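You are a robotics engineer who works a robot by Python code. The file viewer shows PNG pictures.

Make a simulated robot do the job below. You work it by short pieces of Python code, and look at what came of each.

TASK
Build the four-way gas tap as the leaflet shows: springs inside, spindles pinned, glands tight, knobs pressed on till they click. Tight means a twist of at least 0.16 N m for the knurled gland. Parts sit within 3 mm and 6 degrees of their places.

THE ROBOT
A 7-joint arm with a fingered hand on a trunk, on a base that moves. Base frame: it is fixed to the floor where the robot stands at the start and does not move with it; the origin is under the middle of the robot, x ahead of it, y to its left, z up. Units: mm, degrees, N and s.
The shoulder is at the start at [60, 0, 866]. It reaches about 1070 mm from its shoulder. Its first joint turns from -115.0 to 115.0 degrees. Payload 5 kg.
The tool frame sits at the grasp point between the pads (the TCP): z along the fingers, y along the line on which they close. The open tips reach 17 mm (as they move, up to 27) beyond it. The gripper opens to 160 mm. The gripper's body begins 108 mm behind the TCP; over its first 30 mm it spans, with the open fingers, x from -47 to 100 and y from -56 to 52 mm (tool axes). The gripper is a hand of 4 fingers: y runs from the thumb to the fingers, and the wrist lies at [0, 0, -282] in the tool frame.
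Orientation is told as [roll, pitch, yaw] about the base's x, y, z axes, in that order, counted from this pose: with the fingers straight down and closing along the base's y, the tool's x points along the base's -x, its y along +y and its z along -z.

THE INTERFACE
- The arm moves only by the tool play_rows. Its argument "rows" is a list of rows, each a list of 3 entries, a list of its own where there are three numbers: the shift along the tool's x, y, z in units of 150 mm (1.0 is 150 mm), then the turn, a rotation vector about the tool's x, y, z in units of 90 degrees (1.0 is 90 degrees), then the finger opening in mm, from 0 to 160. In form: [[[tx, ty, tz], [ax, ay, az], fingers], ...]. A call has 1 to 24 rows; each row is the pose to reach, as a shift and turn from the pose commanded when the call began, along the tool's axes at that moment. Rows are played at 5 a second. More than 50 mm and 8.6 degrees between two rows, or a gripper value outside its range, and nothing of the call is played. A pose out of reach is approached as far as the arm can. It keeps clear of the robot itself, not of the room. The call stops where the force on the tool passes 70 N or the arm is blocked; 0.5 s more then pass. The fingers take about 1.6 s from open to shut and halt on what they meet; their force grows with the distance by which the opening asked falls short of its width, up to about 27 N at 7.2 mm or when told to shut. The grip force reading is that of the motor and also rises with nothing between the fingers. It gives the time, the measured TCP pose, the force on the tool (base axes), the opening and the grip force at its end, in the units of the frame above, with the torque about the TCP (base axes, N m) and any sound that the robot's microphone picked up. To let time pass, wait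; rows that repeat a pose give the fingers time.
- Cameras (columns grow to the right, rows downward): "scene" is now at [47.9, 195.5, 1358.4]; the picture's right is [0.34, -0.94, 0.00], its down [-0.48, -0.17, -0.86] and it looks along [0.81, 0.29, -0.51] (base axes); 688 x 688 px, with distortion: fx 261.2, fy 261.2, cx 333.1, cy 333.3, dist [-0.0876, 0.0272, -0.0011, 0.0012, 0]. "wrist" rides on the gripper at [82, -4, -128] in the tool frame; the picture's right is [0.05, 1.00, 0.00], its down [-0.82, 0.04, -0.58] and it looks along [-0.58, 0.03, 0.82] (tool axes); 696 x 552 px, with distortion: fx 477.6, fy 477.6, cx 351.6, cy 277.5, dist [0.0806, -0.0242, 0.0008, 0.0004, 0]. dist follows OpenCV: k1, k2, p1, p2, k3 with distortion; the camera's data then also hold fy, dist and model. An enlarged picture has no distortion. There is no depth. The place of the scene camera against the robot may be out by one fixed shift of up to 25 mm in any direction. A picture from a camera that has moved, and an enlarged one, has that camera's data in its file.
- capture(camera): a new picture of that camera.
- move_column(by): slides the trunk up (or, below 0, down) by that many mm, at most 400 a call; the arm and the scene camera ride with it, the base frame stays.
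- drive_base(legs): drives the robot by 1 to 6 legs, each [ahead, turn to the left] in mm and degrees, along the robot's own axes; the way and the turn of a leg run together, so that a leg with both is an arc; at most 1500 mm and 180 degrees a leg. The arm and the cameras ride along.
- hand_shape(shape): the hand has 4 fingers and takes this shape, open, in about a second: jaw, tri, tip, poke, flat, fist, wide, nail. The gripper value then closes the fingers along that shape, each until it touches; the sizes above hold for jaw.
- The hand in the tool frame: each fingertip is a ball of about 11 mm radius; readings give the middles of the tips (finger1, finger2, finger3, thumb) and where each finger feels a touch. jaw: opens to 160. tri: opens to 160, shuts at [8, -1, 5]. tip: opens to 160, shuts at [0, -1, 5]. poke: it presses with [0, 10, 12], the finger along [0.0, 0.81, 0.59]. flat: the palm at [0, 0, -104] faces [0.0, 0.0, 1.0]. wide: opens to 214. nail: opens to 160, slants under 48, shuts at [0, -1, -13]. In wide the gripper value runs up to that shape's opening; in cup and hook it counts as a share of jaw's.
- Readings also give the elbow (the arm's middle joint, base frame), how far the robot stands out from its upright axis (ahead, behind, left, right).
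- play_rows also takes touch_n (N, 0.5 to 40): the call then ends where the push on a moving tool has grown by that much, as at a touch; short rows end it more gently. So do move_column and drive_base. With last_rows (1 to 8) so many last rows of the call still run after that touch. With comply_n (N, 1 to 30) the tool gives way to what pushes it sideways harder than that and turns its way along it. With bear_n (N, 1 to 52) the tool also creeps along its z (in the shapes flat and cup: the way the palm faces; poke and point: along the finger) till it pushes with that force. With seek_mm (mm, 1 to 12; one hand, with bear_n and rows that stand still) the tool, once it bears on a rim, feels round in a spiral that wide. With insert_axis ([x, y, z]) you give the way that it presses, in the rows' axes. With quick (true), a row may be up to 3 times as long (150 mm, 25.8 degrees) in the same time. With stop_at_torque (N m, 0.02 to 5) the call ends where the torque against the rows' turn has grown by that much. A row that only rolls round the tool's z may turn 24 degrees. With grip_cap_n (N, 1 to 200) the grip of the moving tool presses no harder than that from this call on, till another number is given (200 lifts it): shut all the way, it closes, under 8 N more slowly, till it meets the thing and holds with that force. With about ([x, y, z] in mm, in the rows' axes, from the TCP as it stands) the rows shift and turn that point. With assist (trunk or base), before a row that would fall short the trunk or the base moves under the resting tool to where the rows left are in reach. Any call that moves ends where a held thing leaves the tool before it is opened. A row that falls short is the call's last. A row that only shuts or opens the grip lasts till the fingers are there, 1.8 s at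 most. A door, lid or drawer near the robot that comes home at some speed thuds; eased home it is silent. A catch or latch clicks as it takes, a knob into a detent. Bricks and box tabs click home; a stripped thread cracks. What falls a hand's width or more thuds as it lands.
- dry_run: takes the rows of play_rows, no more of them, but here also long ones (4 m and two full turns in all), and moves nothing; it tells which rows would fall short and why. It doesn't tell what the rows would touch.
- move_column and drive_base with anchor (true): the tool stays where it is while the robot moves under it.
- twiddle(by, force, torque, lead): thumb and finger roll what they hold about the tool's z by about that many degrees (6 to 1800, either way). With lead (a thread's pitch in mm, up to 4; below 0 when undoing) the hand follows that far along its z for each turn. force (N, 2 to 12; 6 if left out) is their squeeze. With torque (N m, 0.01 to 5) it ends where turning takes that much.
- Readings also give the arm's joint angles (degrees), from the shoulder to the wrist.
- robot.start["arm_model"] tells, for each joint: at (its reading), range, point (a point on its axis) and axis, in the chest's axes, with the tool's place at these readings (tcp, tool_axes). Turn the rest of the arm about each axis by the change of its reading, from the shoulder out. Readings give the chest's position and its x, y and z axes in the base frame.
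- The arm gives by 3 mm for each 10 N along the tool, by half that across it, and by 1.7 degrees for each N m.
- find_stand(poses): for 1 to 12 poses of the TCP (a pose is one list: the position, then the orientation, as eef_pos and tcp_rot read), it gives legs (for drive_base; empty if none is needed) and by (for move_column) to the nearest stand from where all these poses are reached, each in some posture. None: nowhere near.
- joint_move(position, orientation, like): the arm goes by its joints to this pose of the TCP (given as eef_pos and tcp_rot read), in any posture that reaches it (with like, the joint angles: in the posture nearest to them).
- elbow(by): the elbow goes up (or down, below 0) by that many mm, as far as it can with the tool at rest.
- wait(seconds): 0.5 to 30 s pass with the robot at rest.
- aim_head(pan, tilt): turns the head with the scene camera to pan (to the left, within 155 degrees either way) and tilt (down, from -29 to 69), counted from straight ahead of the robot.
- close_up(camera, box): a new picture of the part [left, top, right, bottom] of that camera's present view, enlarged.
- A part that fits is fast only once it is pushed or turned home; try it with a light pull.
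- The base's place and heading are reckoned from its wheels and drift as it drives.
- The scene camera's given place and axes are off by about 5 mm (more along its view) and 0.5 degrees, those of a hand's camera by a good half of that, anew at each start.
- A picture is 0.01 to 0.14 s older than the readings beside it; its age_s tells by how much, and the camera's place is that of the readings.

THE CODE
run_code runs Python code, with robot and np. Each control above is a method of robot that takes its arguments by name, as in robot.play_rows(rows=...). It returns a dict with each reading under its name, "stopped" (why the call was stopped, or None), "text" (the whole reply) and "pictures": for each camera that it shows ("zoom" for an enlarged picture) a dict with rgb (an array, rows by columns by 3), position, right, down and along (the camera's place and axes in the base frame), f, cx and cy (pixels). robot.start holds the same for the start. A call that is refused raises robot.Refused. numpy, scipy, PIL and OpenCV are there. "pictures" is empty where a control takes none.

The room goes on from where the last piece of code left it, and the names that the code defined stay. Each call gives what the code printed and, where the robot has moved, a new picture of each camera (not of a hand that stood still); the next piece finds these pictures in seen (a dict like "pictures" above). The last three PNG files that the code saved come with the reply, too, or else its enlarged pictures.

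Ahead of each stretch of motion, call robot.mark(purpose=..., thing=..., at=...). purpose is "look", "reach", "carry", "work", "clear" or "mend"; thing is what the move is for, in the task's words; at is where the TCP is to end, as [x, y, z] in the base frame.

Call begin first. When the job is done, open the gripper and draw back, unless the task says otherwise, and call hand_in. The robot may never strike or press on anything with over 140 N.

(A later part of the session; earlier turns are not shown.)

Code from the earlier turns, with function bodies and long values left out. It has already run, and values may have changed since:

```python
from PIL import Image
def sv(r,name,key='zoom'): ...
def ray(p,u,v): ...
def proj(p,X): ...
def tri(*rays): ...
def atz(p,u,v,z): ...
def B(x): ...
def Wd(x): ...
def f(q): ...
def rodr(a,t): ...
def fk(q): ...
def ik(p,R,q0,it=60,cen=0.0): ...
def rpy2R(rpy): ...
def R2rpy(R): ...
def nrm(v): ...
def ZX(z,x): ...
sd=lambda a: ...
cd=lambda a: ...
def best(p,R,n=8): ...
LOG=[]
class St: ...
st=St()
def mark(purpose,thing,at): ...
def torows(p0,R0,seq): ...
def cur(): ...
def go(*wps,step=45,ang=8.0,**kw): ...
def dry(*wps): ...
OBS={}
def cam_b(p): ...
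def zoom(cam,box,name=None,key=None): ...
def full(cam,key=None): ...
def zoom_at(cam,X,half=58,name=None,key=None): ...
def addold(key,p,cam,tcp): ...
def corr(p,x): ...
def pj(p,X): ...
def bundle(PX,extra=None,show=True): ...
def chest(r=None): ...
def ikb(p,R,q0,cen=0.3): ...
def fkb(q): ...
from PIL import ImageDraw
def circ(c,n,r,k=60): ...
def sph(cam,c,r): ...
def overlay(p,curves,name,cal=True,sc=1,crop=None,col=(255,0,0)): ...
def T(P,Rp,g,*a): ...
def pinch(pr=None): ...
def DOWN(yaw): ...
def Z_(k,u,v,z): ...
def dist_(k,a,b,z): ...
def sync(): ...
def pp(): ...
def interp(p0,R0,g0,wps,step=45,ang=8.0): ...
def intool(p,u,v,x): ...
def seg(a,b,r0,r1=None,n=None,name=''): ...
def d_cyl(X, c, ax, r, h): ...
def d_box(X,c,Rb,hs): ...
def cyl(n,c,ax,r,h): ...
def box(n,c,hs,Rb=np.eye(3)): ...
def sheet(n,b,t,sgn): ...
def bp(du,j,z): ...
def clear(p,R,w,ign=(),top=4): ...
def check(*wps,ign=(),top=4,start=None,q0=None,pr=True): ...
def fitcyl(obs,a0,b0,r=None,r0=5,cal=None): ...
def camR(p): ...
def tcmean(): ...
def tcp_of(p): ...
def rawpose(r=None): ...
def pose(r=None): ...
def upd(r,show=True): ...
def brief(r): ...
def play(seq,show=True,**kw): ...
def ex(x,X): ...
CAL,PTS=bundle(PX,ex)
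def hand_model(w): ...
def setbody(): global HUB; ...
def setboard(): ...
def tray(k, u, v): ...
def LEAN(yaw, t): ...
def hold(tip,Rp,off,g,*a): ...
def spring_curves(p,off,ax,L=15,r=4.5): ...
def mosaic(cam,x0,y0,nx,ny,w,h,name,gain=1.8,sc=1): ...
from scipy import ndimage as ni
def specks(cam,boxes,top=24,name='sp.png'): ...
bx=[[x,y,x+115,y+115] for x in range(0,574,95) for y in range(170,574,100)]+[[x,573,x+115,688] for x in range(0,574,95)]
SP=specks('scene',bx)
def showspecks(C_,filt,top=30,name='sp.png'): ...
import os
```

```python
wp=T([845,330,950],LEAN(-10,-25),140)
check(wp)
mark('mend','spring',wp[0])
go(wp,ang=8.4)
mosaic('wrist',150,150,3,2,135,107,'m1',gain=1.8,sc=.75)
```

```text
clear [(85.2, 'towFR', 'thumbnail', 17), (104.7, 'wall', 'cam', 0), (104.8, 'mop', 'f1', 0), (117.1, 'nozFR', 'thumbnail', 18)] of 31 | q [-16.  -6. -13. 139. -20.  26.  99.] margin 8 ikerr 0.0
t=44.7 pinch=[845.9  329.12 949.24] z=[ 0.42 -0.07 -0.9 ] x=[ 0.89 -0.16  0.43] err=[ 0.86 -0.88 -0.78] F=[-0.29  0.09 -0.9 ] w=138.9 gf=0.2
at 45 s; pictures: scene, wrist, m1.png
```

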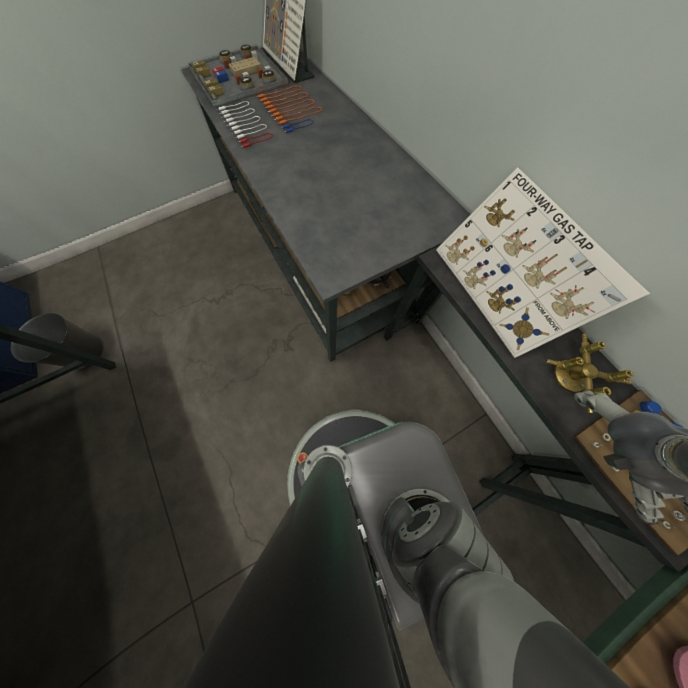

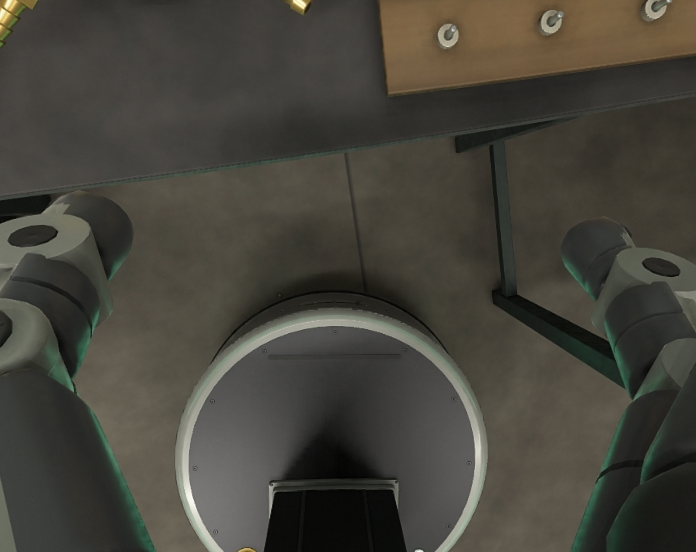

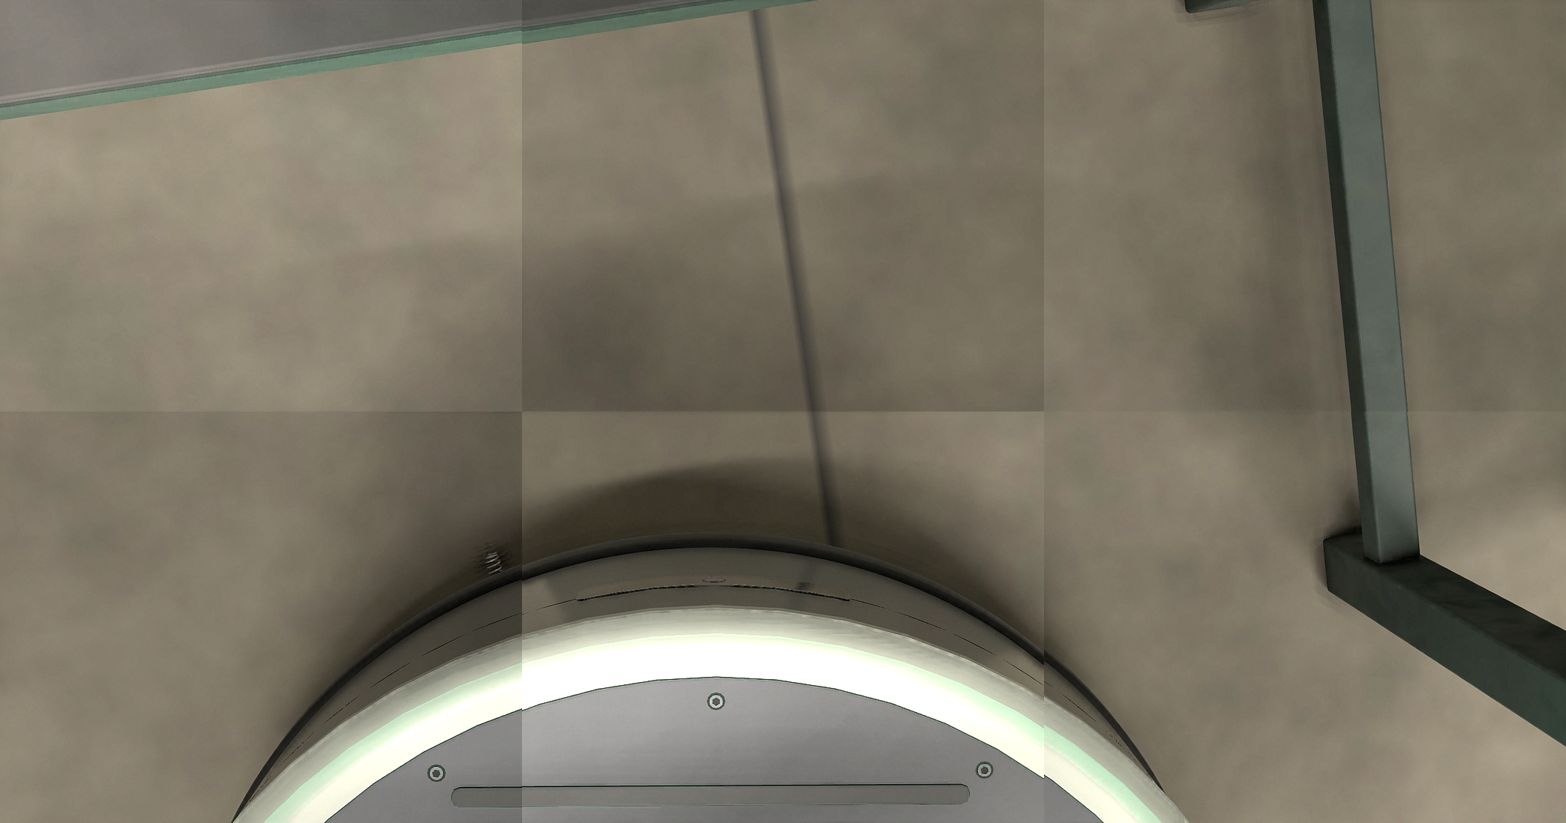

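```python
p=zoom('wrist',[222,250,338,342],None,'wfl')
Image.fromarray(np.clip(p['rgb']*2.,0,255).astype(np.uint8)).crop((250,200,420,340)).resize((1020,840),Image.LANCZOS).save('a.png')
print(Z_('wfl',332,270,4.5))
print(robot.find_stand(poses=[[*Wd([655,440,10]),0,0,190],[*Wd([655,440,150]),0,0,190]])['text'])
```

```text
[651.76 480.87   4.5 ]
legs: [[-75.0, 0.0]]
by: -300.0
at 45 s; pictures: scene, wrist, a.png
```

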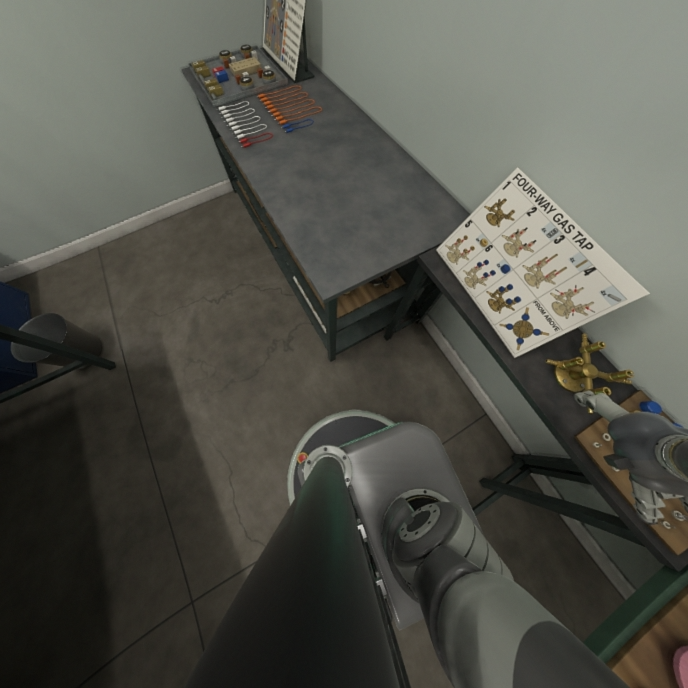

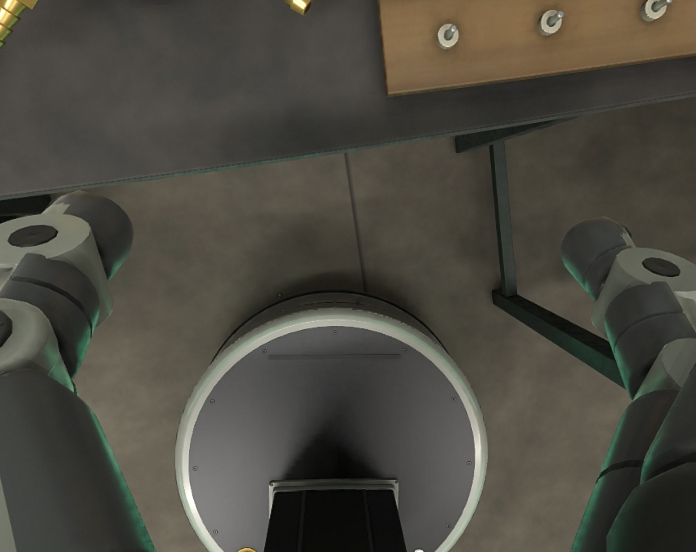

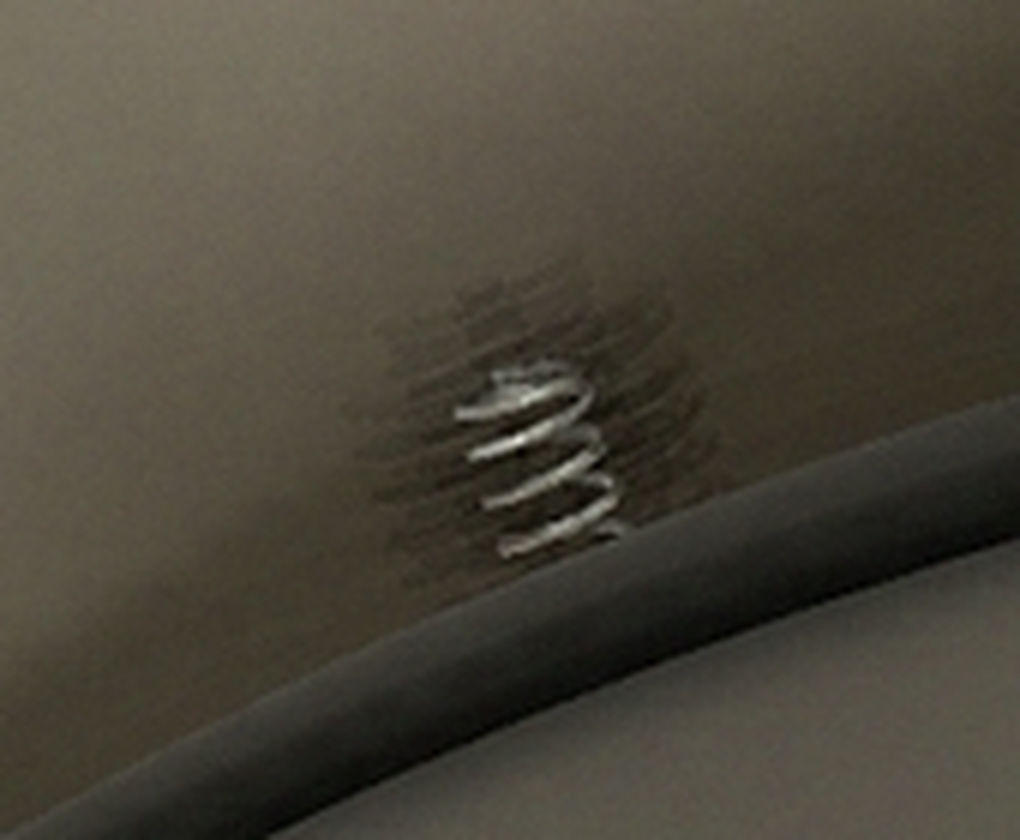

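```python
mark('mend','spring',[651,481,80])
st.tgt=None
upd(robot.drive_base(legs=[[-270,0]]));sync()
upd(robot.move_column(by=-400));sync()
upd(robot.hand_shape(shape='nail'));st.g=160
print(st.r['robot x, y, heading'],st.r['fingertips'])
box('floor',[0,0,-50],[3000,3000,50])
wp=T([651,481,70],DOWN(8),30)
check(wp);dry(wp)
```

```text
t=46.8 pinch=[575.49 376.1  948.29] z=[ 0.42 -0.07 -0.9 ] x=[ 0.89 -0.16  0.43] F=[-0.66 -0.42 -0.2 ] w=138.9 gf=0.0
t=52.1 pinch=[577.02 375.7  550.21] z=[ 0.42 -0.07 -0.9 ] x=[ 0.89 -0.16  0.43] F=[ 0.38  0.19 -0.4 ] w=138.9 gf=0.1
t=53.0 pinch=[576.76 373.98 549.5 ] z=[ 0.42 -0.07 -0.9 ] x=[ 0.89 -0.16  0.43] F=[ 0.03  0.1  -0.3 ] w=159.1 gf=0.2
[-50.0, 452.2, 8.9] [[30.0, 125.4, -15.2], [0.1, 91.1, 6.1], [-29.8, 125.1, -14.8], [-0.3, -92.4, 3.9]]
clear [(55.1, 'floor', 'thumbnail', 62), (260.6, 'table', 'cam', 5), (292.7, 'green', 'f1', 0), (309.1, 'board', 'cam', 0)] of 62 | q [-15.  71.  -0.  98. -13.  12.  96.] margin 7 ikerr 0.0
every row is in reach
fingertips at the last pose, as now bent (base frame): [[552.0, 560.0, 94.0], [511.0, 577.0, 72.0], [498.0, 534.0, 94.0], [431.0, 742.0, 68.0]]
at 53 s; pictures: scene, wrist
```

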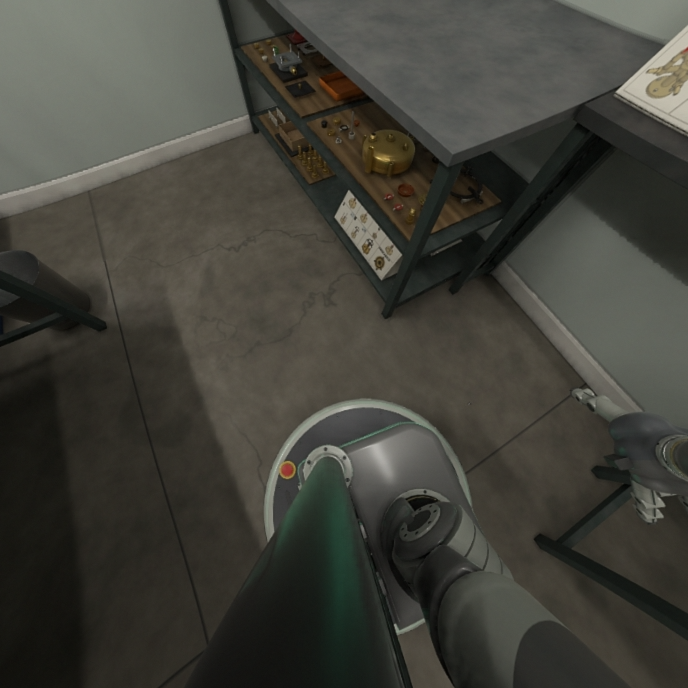

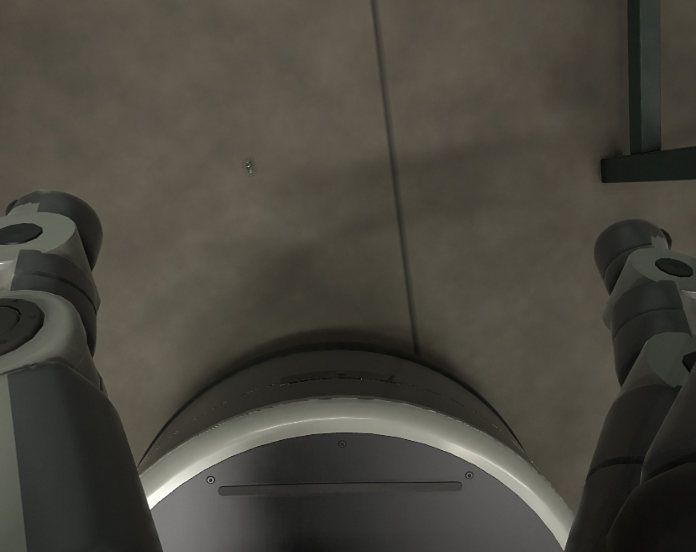

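```python
p=zoom('wrist',[192,121,308,213],None,'wfl2')
Image.fromarray(np.clip(p['rgb']*2.,0,255).astype(np.uint8)).crop((260,200,430,340)).resize((1020,840),Image.LANCZOS).save('a.png')
s=Z_('wfl2',347,276,4.5);print(s)
check(T([s[0],s[1],60],DOWN(8),24),T([s[0],s[1],5],DOWN(8),24))
```

```text
[643.79 479.18   4.5 ]
clear [(-9.8, 'floor', 'thumbnail', 70), (261.5, 'table', 'cam', 4), (292.7, 'green', 'f1', 0), (309.2, 'board', 'cam', 0)] of 70 | q [-15.  82.  -0.  89. -14.  11.  96.] margin 7 ikerr 0.0
at 53 s; pictures: a.png
```

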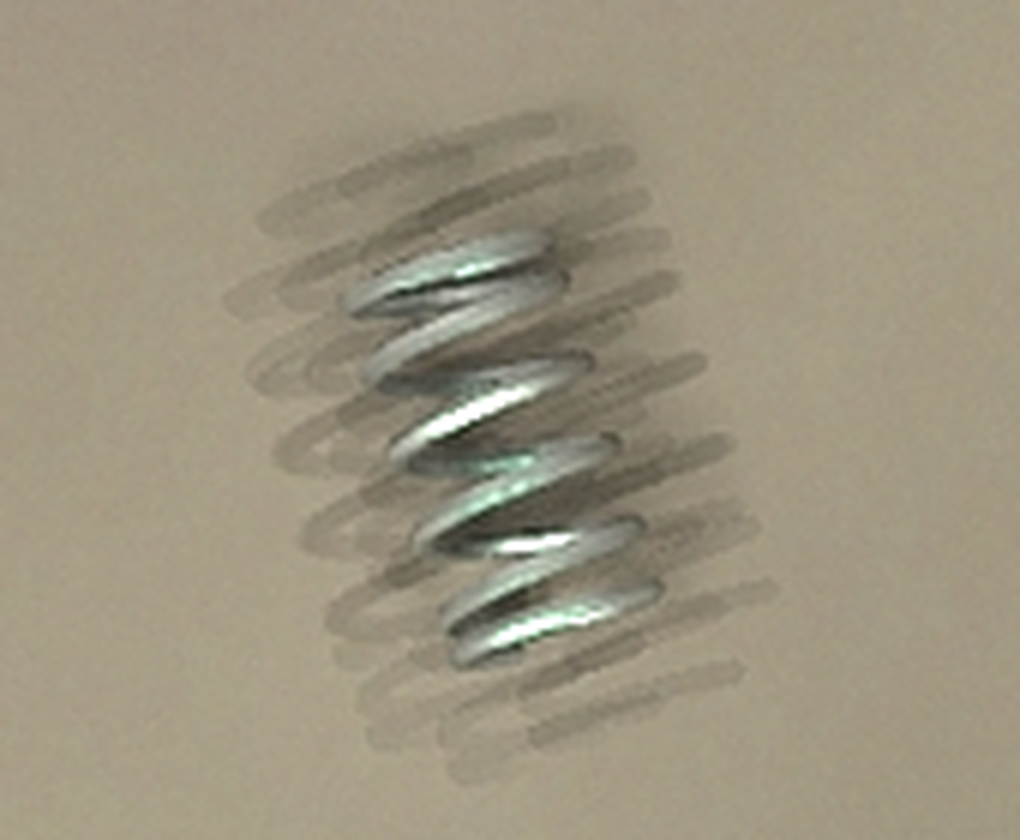

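```python
a=Z_('wfl2',260+450/6,200+270/6,4.5);b=Z_('wfl2',260+557/6,200+625/6,4.5);s=(a+b)/2;yw=np.degrees(np.arctan2(*(a-b)[1::-1]));print(a,b,yw,np.linalg.norm(a-b))
def TR(P,R,g,*a): return (np.array(P,float),R,g)+a
go(TR([s[0]+3,s[1],150],DOWN(yw),22),TR([s[0]+3,s[1],40],DOWN(yw),22,30))
print(pose(),st.r['fingertips'],st.r['joint angles'])
zoom('wrist',[200,130,500,368],'a.png','wn1')
zoom_at('scene',pose()[0],58,'b.png','sn1');
```

```text
[651.21 480.65   4.5 ] [637.19 479.02   4.5 ] 6.6741732452846465 14.10710125041603
t=56.3 pinch=[647.56 479.28  35.31] z=[-0.    0.03 -1.  ] x=[ 0.99  0.12 -0.  ] err=[ 0.44 -1.25  0.51] F=[ 0.12  0.7  -0.6 ] w=21.2 gf=0.0
(array([647.64, 478.59,  40.51]), array([[ 0.99,  0.12, -0.  ],
       [ 0.12, -0.99, -0.  ],
       [-0.  ,  0.  , -1.  ]])) [[29.8, 122.6, -12.9], [0.2, 20.1, -11.8], [-29.9, 123.8, -13.9], [0.6, -24.4, -13.5]] [-13.7, 78.7, 0.9, 90.9, -8.2, 12.1, 90.2]
at 56 s; pictures: scene, wrist, a.png, b.png
```

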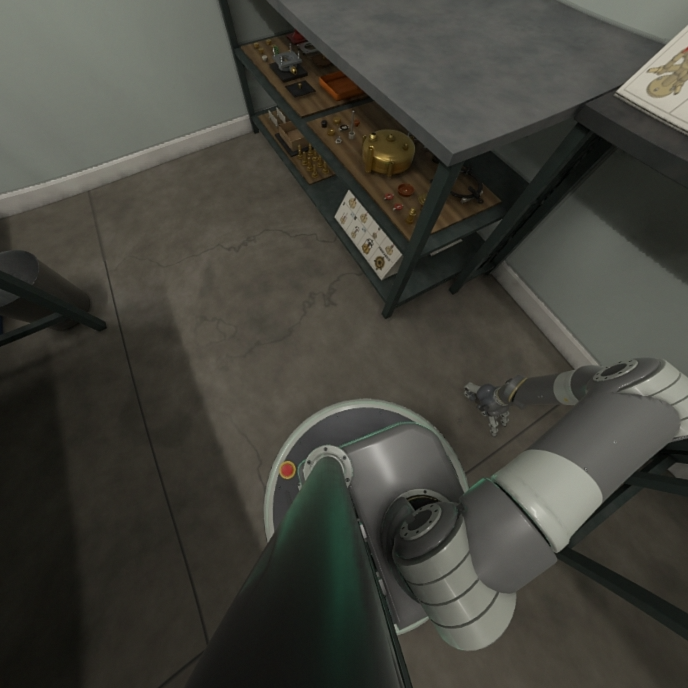

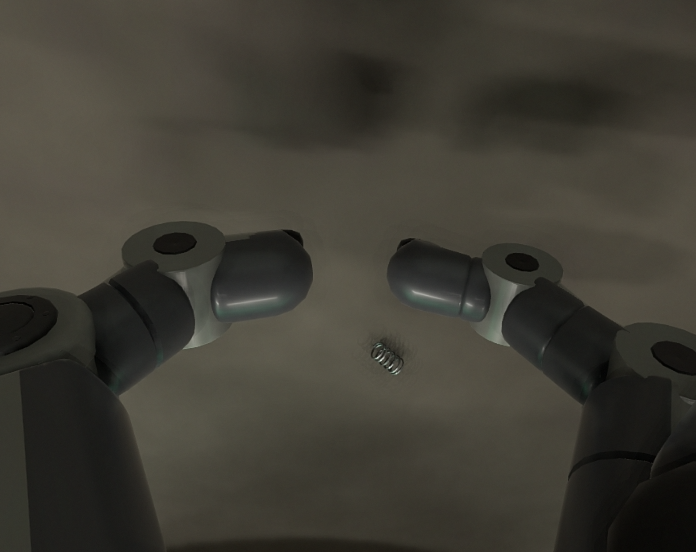

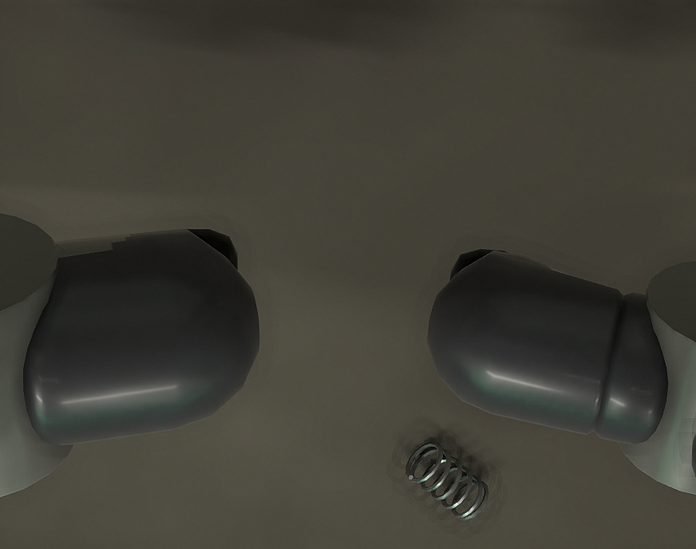

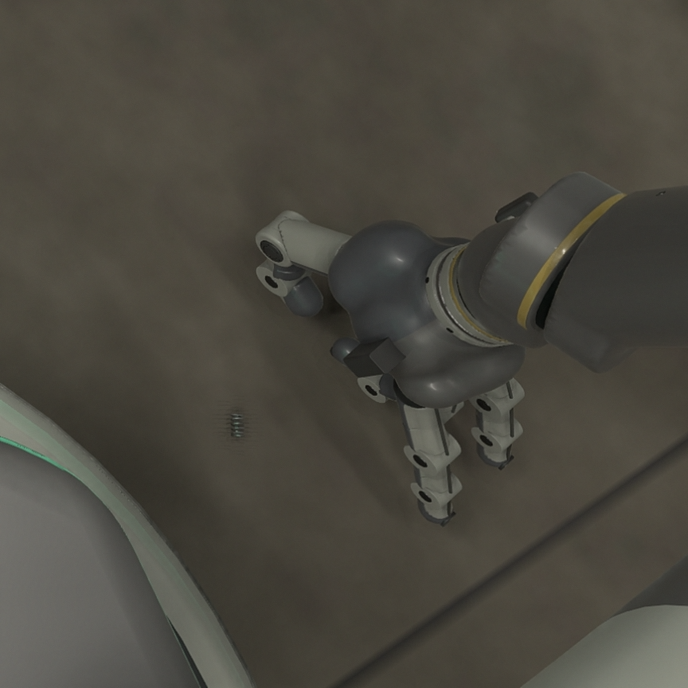

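```python
print(tri(ray(corr(OBS['wn1'],CAL),447,480),ray(corr(OBS['sn1'],CAL),237,425)))
print(Z_('wn1',428,460,4.5),Z_('wn1',468,499,4.5),Z_('sn1',237,425,4.5))
p=zoom('wrist',[330,312,446,404],None,'wn2');Image.fromarray(np.clip(p['rgb']*2.,0,255).astype(np.uint8)).save('a.png')
for l in LOG[-2:]: print(l['text'])
```

```text
(array([571.76, 449.84,  -7.21]), [4.859166249853768, 4.859166249853731])
[586.1  452.81   4.5 ] [577.08 442.64   4.5 ] [565.93 456.97   4.5 ]
clock: 53.0
eef_pos: [430.8, 533.5, 552.4]
tcp_rot: [1.8, 25.1, -172.1]
force: [0.0, 0.1, -0.3]
moment: [0.0, 0.01, -0.02]
grip_width: 159.1
finger_force: 0.2
shape: nail
fingertips: [[30.0, 125.4, -15.2], [0.1, 91.1, 6.1], [-29.8, 125.1, -14.8], [-0.3, -92.4, 3.9]]
joint angles: [-15.0, -6.5, -11.1, 140.3, -20.0, 25.0, 100.3]
elbow: [13.5, 453.6, 1051.6]
trunk travel left (down, up): [-273.0, 717.0]
robot x, y, heading: [-50.0, 452.2, 8.9]
stands out: [521.0, 302.0, 345.0, 345.0]
chest position: [-48.4, 452.6, 664.0]
chest axes: [[0.9881, 0.1536, 0.0], [-0.1536, 0.9881, -0.0001], [0.0, 0.0001, 1.0]]
head pan, tilt: [70.1, 68.7]
clock: 56.3
eef_pos: [468.4, 656.8, 39.5]
tcp_rot: [0.0, 0.0, -155.5]
force: [-0.1, 0.7, -0.6]
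moment: [-0.02, 0.01, -0.02]
grip_width: 21.2
finger_force: 0.0
shape: nail
fingertips: [[29.8, 122.6, -12.9], [0.2, 20.1, -11.8], [-29.9, 123.8, -13.9], [0.6, -24.4, -13.5]]
joint angles: [-13.7, 78.7, 0.9, 90.9, -8.2, 12.1, 90.2]
elbow: [369.4, 609.1, 701.0]
joints allow a turn about the tool's z of: [150.0, -310.0]
trunk travel left (down, up): [-273.0, 717.0]
robot x, y, heading: [-50.0, 452.2, 8.9]
stands out: [646.0, 302.0, 345.0, 345.0]
chest position: [-47.9, 453.3, 663.0]
chest axes: [[0.9881, 0.1536, -0.0001], [-0.1536, 0.9881, -0.0001], [0.0001, 0.0001, 1.0]]
head pan, tilt: [70.1, 68.7]
at 56 s; pictures: a.png
```

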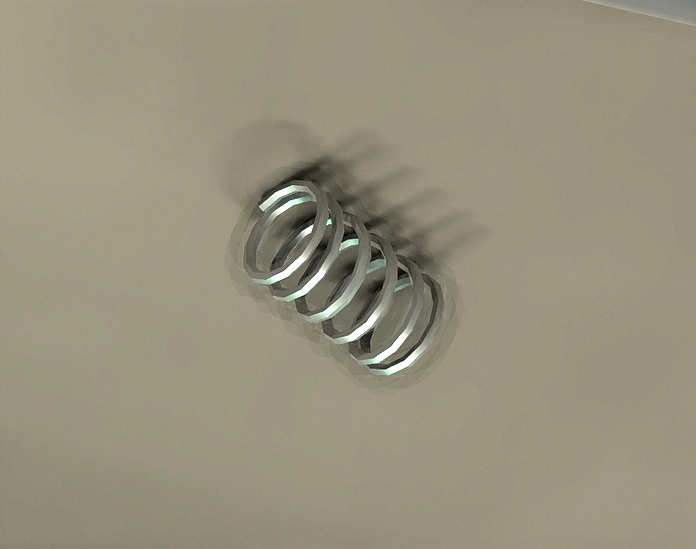

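```python
a=Z_('wn2',286,232,4.5);b=Z_('wn2',403,325,4.5);s=(a+b)/2;yw=np.degrees(np.arctan2(*(a-b)[1::-1]));print(a,b,yw,np.linalg.norm(a-b))
Rn=DOWN(yw);NO=np.array([0,-1.2,0])
def TN(P,R,g,*a): return (np.array(P,float)-R@NO,R,g)+a
gp=s+nrm(a-b)*2.8
check(TN([gp[0],gp[1],30],Rn,20))
go(TN([gp[0],gp[1],34],Rn,20,16),TN([gp[0],gp[1],20],Rn,20,7))
print(pose(),st.r['fingertips'],st.r['joint angles'])
p=zoom('wrist',[280,170,420,281],None,'wn3');Image.fromarray(np.clip(p['rgb']*2.,0,255).astype(np.uint8)).save('a.png')
```

```text
[572.43 453.39   4.5 ] [563.76 441.98   4.5 ] 52.76284514153145 14.326128030517227
clear [(9.6, 'floor', 'fingernail', 15), (367.0, 'leg', 'f1', 0), (420.6, 'wall', 'cam', 0), (438.4, 'table', 'wrist', 0)] of 15 | q [-11.  78.  -1. 103. -28.  -2.  68.] margin 44 ikerr 0.0
t=58.5 pinch=[570.56 450.11  13.94] z=[-0.03  0.02 -1.  ] x=[0.6 0.8 0. ] err=[ 0.38  0.48 -0.86] F=[ 1.01  0.2  -0.4 ] w=20.4 gf=0.0
(array([571.12, 449.67,  19.14]), array([[ 0.6,  0.8, -0. ],
       [ 0.8, -0.6,  0. ],
       [ 0. , -0. , -1. ]])) [[30.5, 124.9, -14.8], [0.2, 20.1, -11.8], [-29.8, 124.7, -14.9], [-0.5, -23.6, -14.5]] [-11.6, 79.5, -0.4, 101.7, -26.3, -1.4, 66.5]
at 59 s; pictures: scene, wrist, a.png
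```

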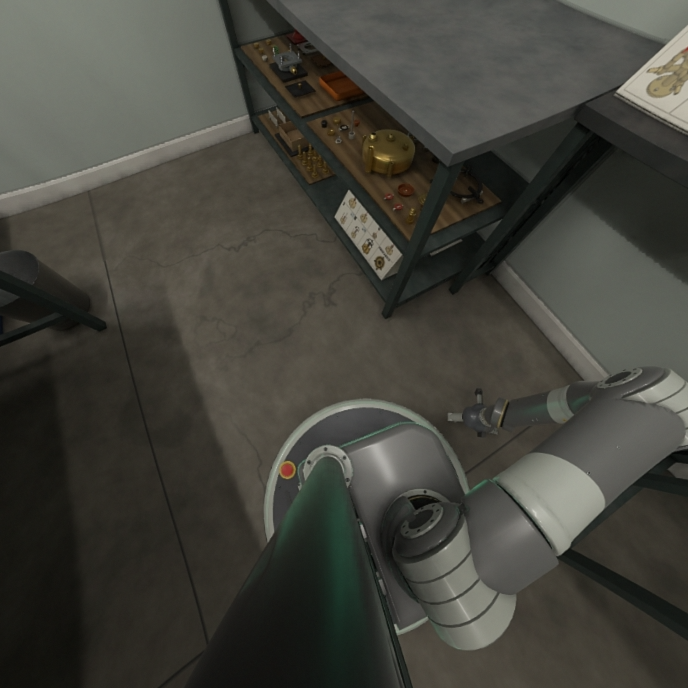

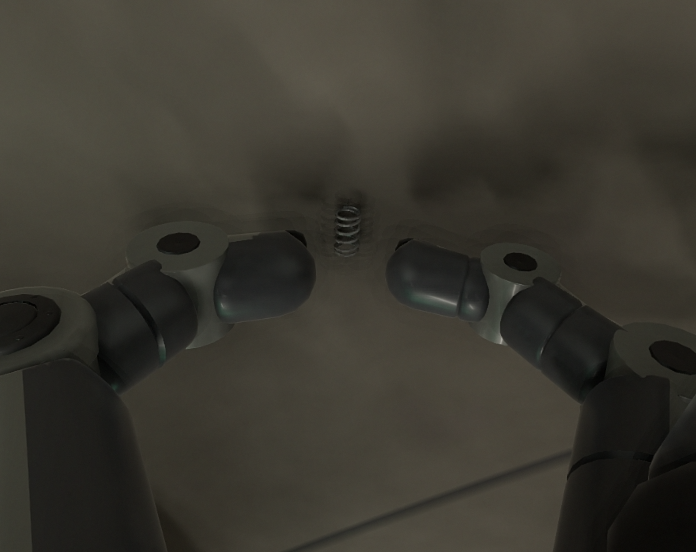

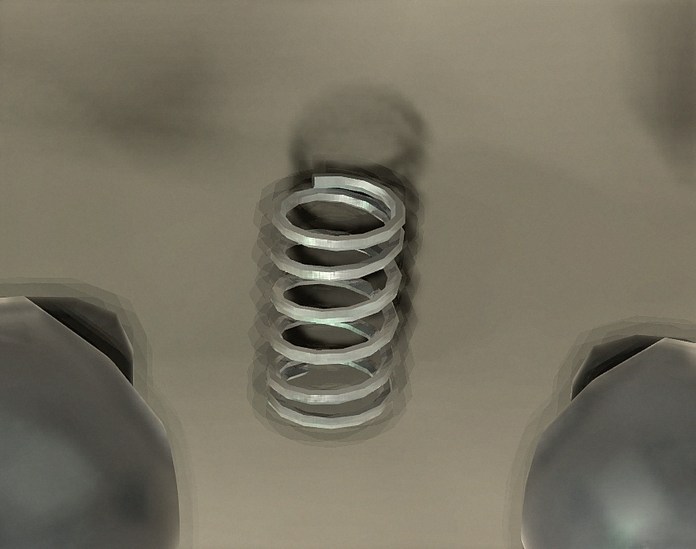

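```python
a2=Z_('wn3',339,211,4.5);b2=Z_('wn3',329,394,4.5);print(a2,b2,np.linalg.norm(a2-b2))
s=(a2+b2)/2;gp=s+nrm(a2-b2)*2.6
if np.linalg.norm(s-(a+b)/2)<3:
    sync()
    go(TN([gp[0],gp[1],5],Rn,20,7))
    go(TN([gp[0],gp[1],-3],Rn,20,1.5),touch_n=3)
    print(pose()[0]);p=zoom('wrist',[280,200,420,311],None,'wn4');Image.fromarray(np.clip(p['rgb']*2.,0,255).astype(np.uint8)).save('a.png')
```

```text
[573.7  455.32   4.5 ] [564.82 443.71   4.5 ] 14.611351966180433
t=59.6 pinch=[570.67 452.39   0.5 ] z=[-0.03  0.02 -1.  ] x=[0.6 0.8 0. ] err=[-0.57  1.1   0.7 ] F=[ 0.31  0.32 -0.3 ] w=20.4 gf=0.0
t=61.6 pinch=[571.42 451.19  -6.24] z=[-0.03  0.02 -1.  ] x=[0.6 0.8 0. ] err=[ 0.19 -0.1   1.96] F=[ 0.26 -0.82  1.2 ] w=21.1 gf=0.0
   | touch: [-, -, -, [0.2, -22.9, -0.8]]
   | stopped in row 6: the force on the tool changed by as much as was asked; the commanded pose now lies on the row's line, as far along as the tool got
[571.99 450.76  -1.04]
at 62 s; pictures: scene, wrist, a.png
```

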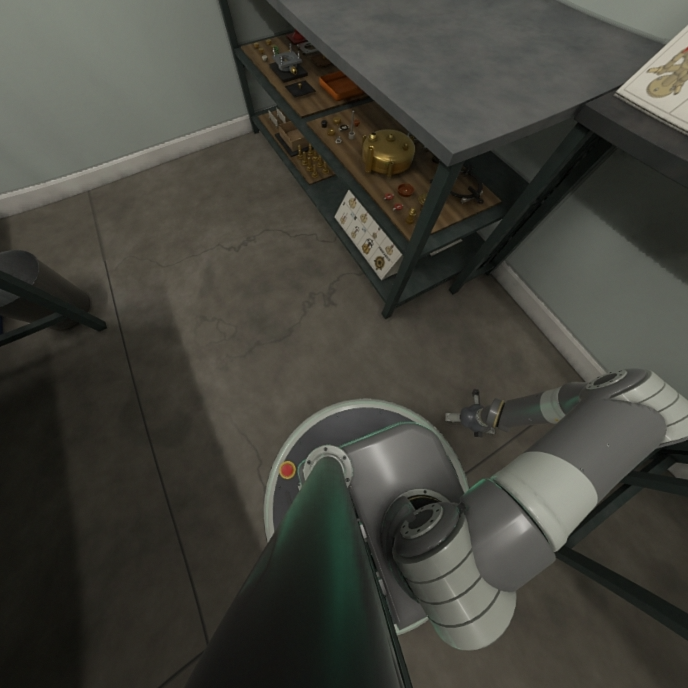

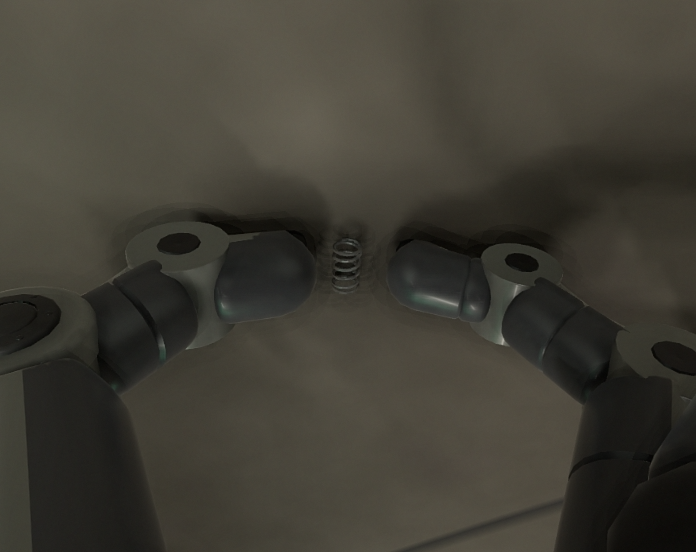

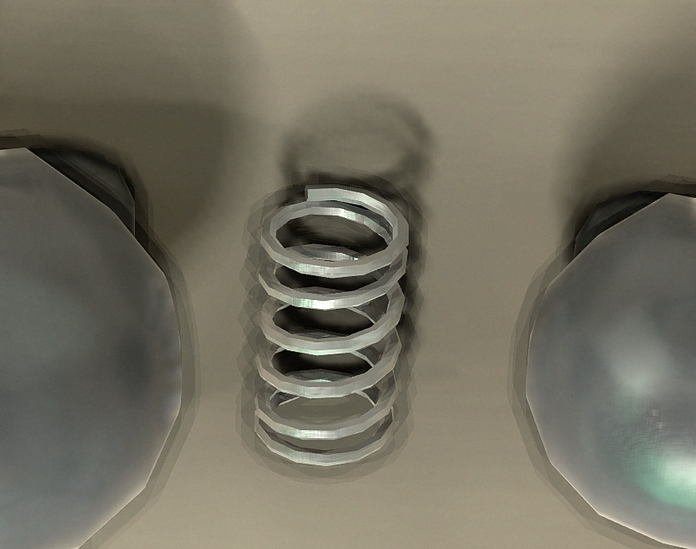

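```python
p0,R0=cur()
play([(p0,R0,0)],grip_cap_n=5,bear_n=3)
print(st.r['fingertips'])
p=zoom('wrist',[280,210,420,321],None,'wn5');Image.fromarray(np.clip(p['rgb']*2.,0,255).astype(np.uint8)).save('a.png')
p0,R0=cur()
go((p0+[0,0,32],R0,0,8))
print(st.r['fingertips'])
p=zoom('wrist',[280,210,420,321],None,'wn6');Image.fromarray(np.clip(p['rgb']*2.,0,255).astype(np.uint8)).save('b.png')
```

```text
t=62.7 pinch=[571.19 451.44  -5.76] z=[-0.03  0.02 -1.  ] x=[0.6 0.8 0. ] err=[-0.22  0.25  0.47] F=[ 0.73 -0.02  2.8 ] w=2.4 gf=5.4
   | touch: [-, [0.2, 6.2, -4.1], -, [-0.2, -10.4, -5.8]]
[[30.5, 124.9, -14.8], [-0.2, 10.1, -11.2], [-29.8, 124.7, -14.9], [0.3, -16.2, -13.7]]
t=63.9 pinch=[570.01 452.88  24.41] z=[-0.03  0.02 -1.  ] x=[0.6 0.8 0. ] err=[-1.19  1.44 -1.83] F=[-0.19 -0.25  0.5 ] w=0.8 gf=4.9
   | touch: [-, [-0.1, 0.7, -2.7], -, [-0.2, -7.2, -5.2]]
[[30.1, 100.5, 1.4], [0.2, 8.8, -11.9], [-29.9, 101.2, 1.5], [-0.2, -15.1, -13.9]]
at 64 s; pictures: scene, wrist, a.png, b.png
```

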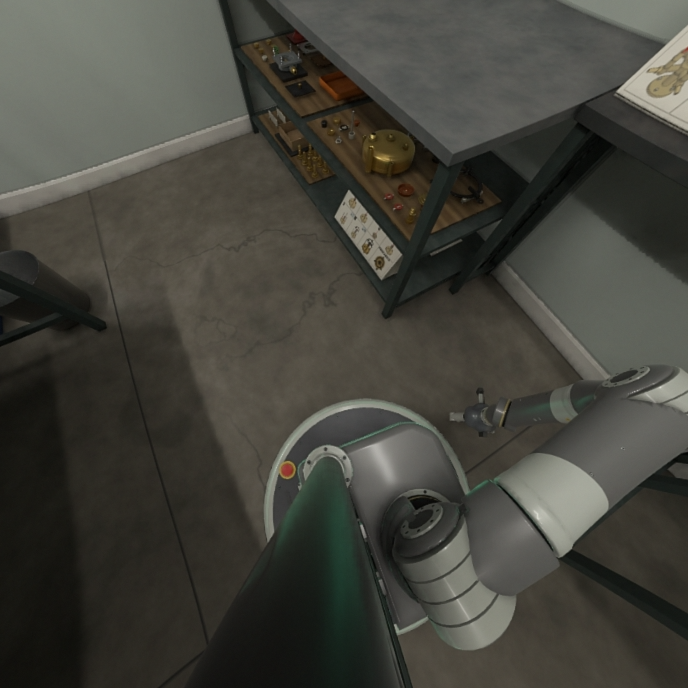

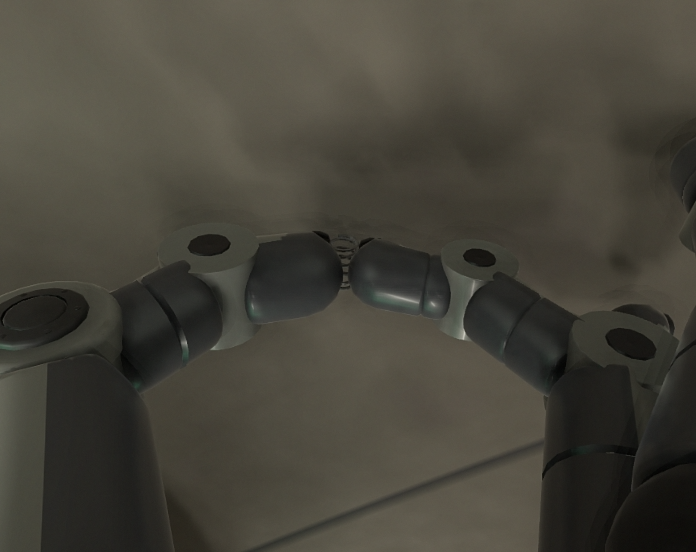

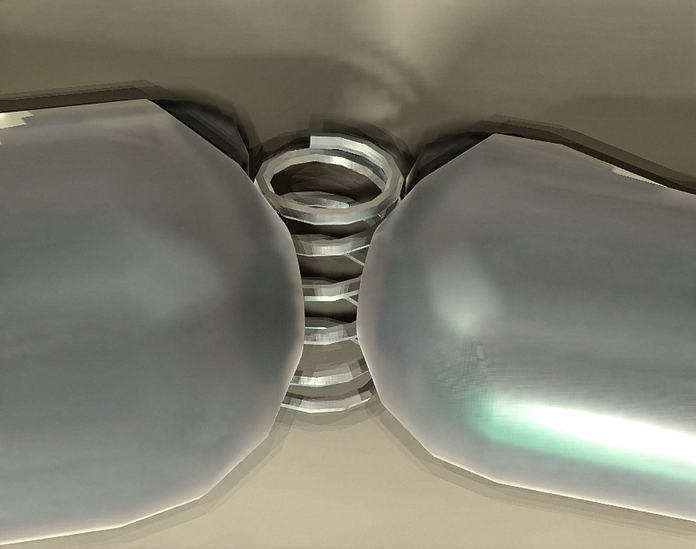

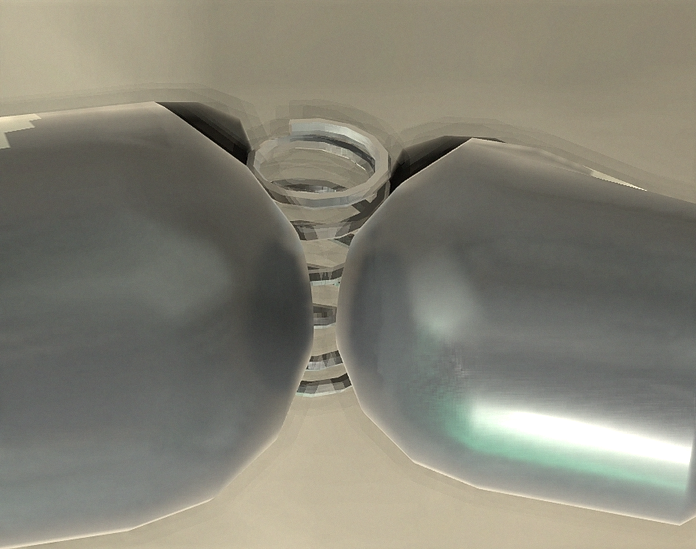

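```python
for l in LOG: print(l['clock'],l['shape'],l['grip_width'],l['finger_force'],l['fingertips'][0],l['fingertips'][2])
st.tgt=None
upd(robot.wait(seconds=2));print(st.r['fingertips'])
p=zoom('wrist',[280,210,420,321],None,'wn7');Image.fromarray(np.clip(p['rgb']*2.,0,255).astype(np.uint8)).save('a.png')
```

```text
0.9 tip 159.8 0.1 [29.8, 123.0, -13.2] [-30.1, 122.7, -14.3]
3.9 tip 159.8 0.1 [30.4, 124.5, -14.8] [-29.8, 125.3, -15.3]
6.6 tip 36.0 1.8 [29.6, 123.7, -15.7] [-29.5, 124.2, -15.3]
15.1 tip 29.6 0.1 [30.3, 123.7, -14.2] [-30.4, 123.1, -13.2]
18.8 tip 28.8 0.1 [30.4, 123.4, -13.2] [-30.6, 121.7, -12.5]
22.4 tip 24.6 0.0 [29.1, 125.7, -14.3] [-30.0, 124.0, -13.8]
23.4 tip 16.1 0.1 [29.4, 119.0, -10.2] [-30.5, 122.1, -13.0]
24.3 tip 18.1 0.1 [30.5, 125.2, -15.1] [-30.0, 124.5, -15.2]
28.1 tip 19.2 0.1 [30.5, 125.2, -15.1] [-30.0, 124.5, -15.2]
31.4 tip 19.2 0.0 [30.5, 125.2, -15.1] [-30.0, 124.5, -15.2]
32.0 tip 19.9 0.1 [30.5, 125.2, -15.1] [-30.0, 124.5, -15.2]
33.1 tip 18.8 0.0 [30.5, 125.2, -15.1] [-30.0, 124.5, -15.2]
33.6 tip 18.9 0.1 [30.5, 125.2, -15.1] [-30.0, 124.5, -15.2]
34.9 tip 4.2 3.8 [30.4, 117.0, -8.1] [-29.6, 115.8, -7.5]
36.6 tip 4.2 3.8 [30.2, 104.9, -0.8] [-30.2, 105.8, -1.3]
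38.5 tip 0.0 4.1 [29.7, 123.3, -13.4] [-30.3, 122.6, -14.6]
41.4 tip 118.0 0.2 [30.0, 125.4, -15.2] [-29.8, 125.1, -14.8]
43.0 tip 118.0 0.0 [30.0, 125.4, -15.2] [-29.8, 125.1, -14.8]
44.7 tip 138.9 0.2 [30.0, 125.4, -15.2] [-29.8, 125.1, -14.8]
46.8 tip 138.9 0.0 [30.0, 125.4, -15.2] [-29.8, 125.1, -14.8]
52.1 tip 138.9 0.1 [30.0, 125.4, -15.2] [-29.8, 125.1, -14.8]
53.0 nail 159.1 0.2 [30.0, 125.4, -15.2] [-29.8, 125.1, -14.8]
56.3 nail 21.2 0.0 [29.8, 122.6, -12.9] [-29.9, 123.8, -13.9]
58.5 nail 20.4 0.0 [30.5, 124.9, -14.8] [-29.8, 124.7, -14.9]
59.6 nail 20.4 0.0 [30.5, 124.9, -14.8] [-29.8, 124.7, -14.9]
61.6 nail 21.1 0.0 [30.5, 124.9, -14.8] [-29.8, 124.7, -14.9]
62.7 nail 2.4 5.4 [30.5, 124.9, -14.8] [-29.8, 124.7, -14.9]
63.9 nail 0.8 4.9 [30.1, 100.5, 1.4] [-29.9, 101.2, 1.5]
t=65.9 pinch=[570.06 452.84  24.25] z=[-0.03  0.02 -1.  ] x=[0.6 0.8 0. ] F=[-0.22  0.28  0.5 ] w=0.8 gf=5.1
   | mean force: [0.18, 0.06, -0.1]
   | touch: [-, [-0.6, 1.4, -3.3], -, [0.2, -5.3, -3.7]]
[[30.1, 100.5, 1.4], [0.2, 8.8, -11.9], [-29.9, 101.2, 1.5], [-0.2, -15.1, -13.9]]
at 66 s; pictures: scene, wrist, a.png
```

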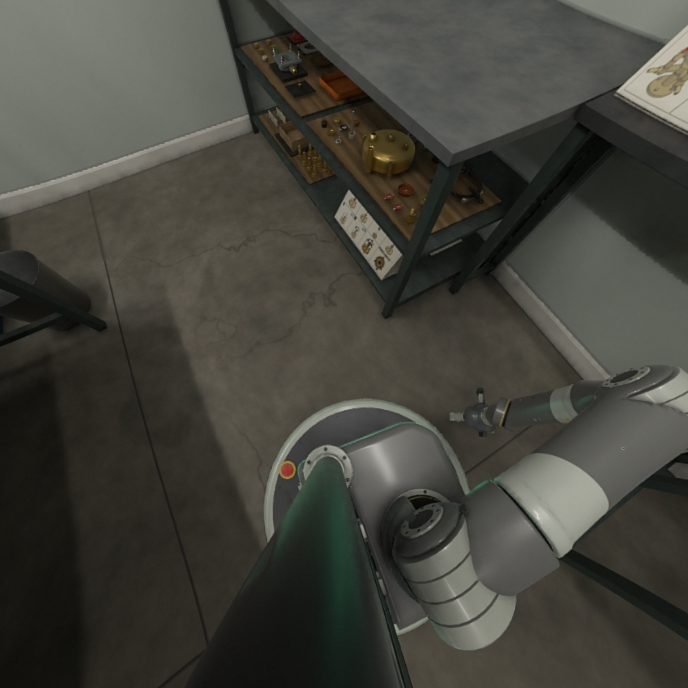

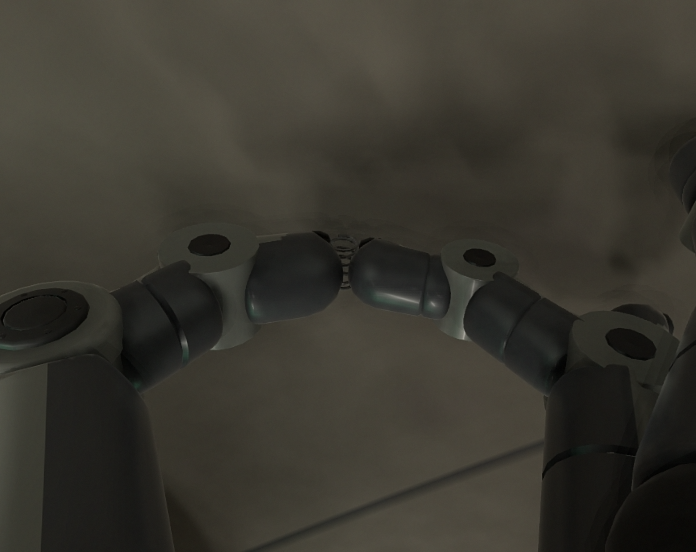

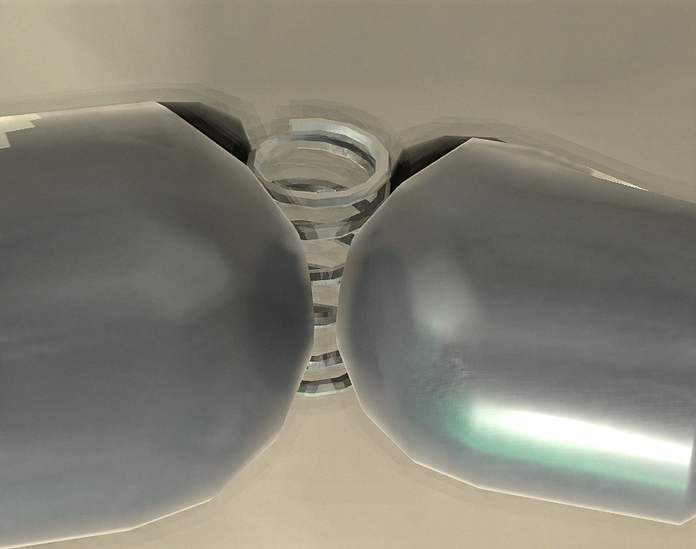

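```python
def bright(p,name,g=2.): Image.fromarray(np.clip(p['rgb']*g,0,255).astype(np.uint8)).save(name)
mark('mend','spring',[640,340,990])
st.tgt=None
upd(robot.move_column(by=400));sync()
bright(zoom('wrist',[280,210,420,321]),'a.png')
wps=[TN([640,400,700],DOWN(48),0),TN([650,340,990],DOWN(45),0)]
check(*wps);dry(*wps)
```

```text
t=71.7 pinch=[571.87 452.4  424.73] z=[-0.03  0.02 -1.  ] x=[0.6 0.8 0. ] F=[-0.82 -0.26  0.1 ] w=0.8 gf=4.9
   | touch: [-, [0.1, 1.5, -2.8], -, [0.1, -6.4, -4.5]]
clear [(122.0, 'table', 'f1', 44), (152.6, 'board', 'f1', 46), (182.6, 'sock0', 'f1', 48), (185.4, 'nozFR', 'f1', 51)] of 73 | q [ 40.  22.  46. 104. -38.  73.  29.] margin 33 ikerr 0.0
every row is in reach
fingertips at the last pose, as now bent (base frame): [[615.0, 504.0, 989.0], [520.0, 520.0, 1002.0], [588.0, 451.0, 990.0], [499.0, 531.0, 1004.0]]
at 72 s; pictures: scene, wrist, a.png
```

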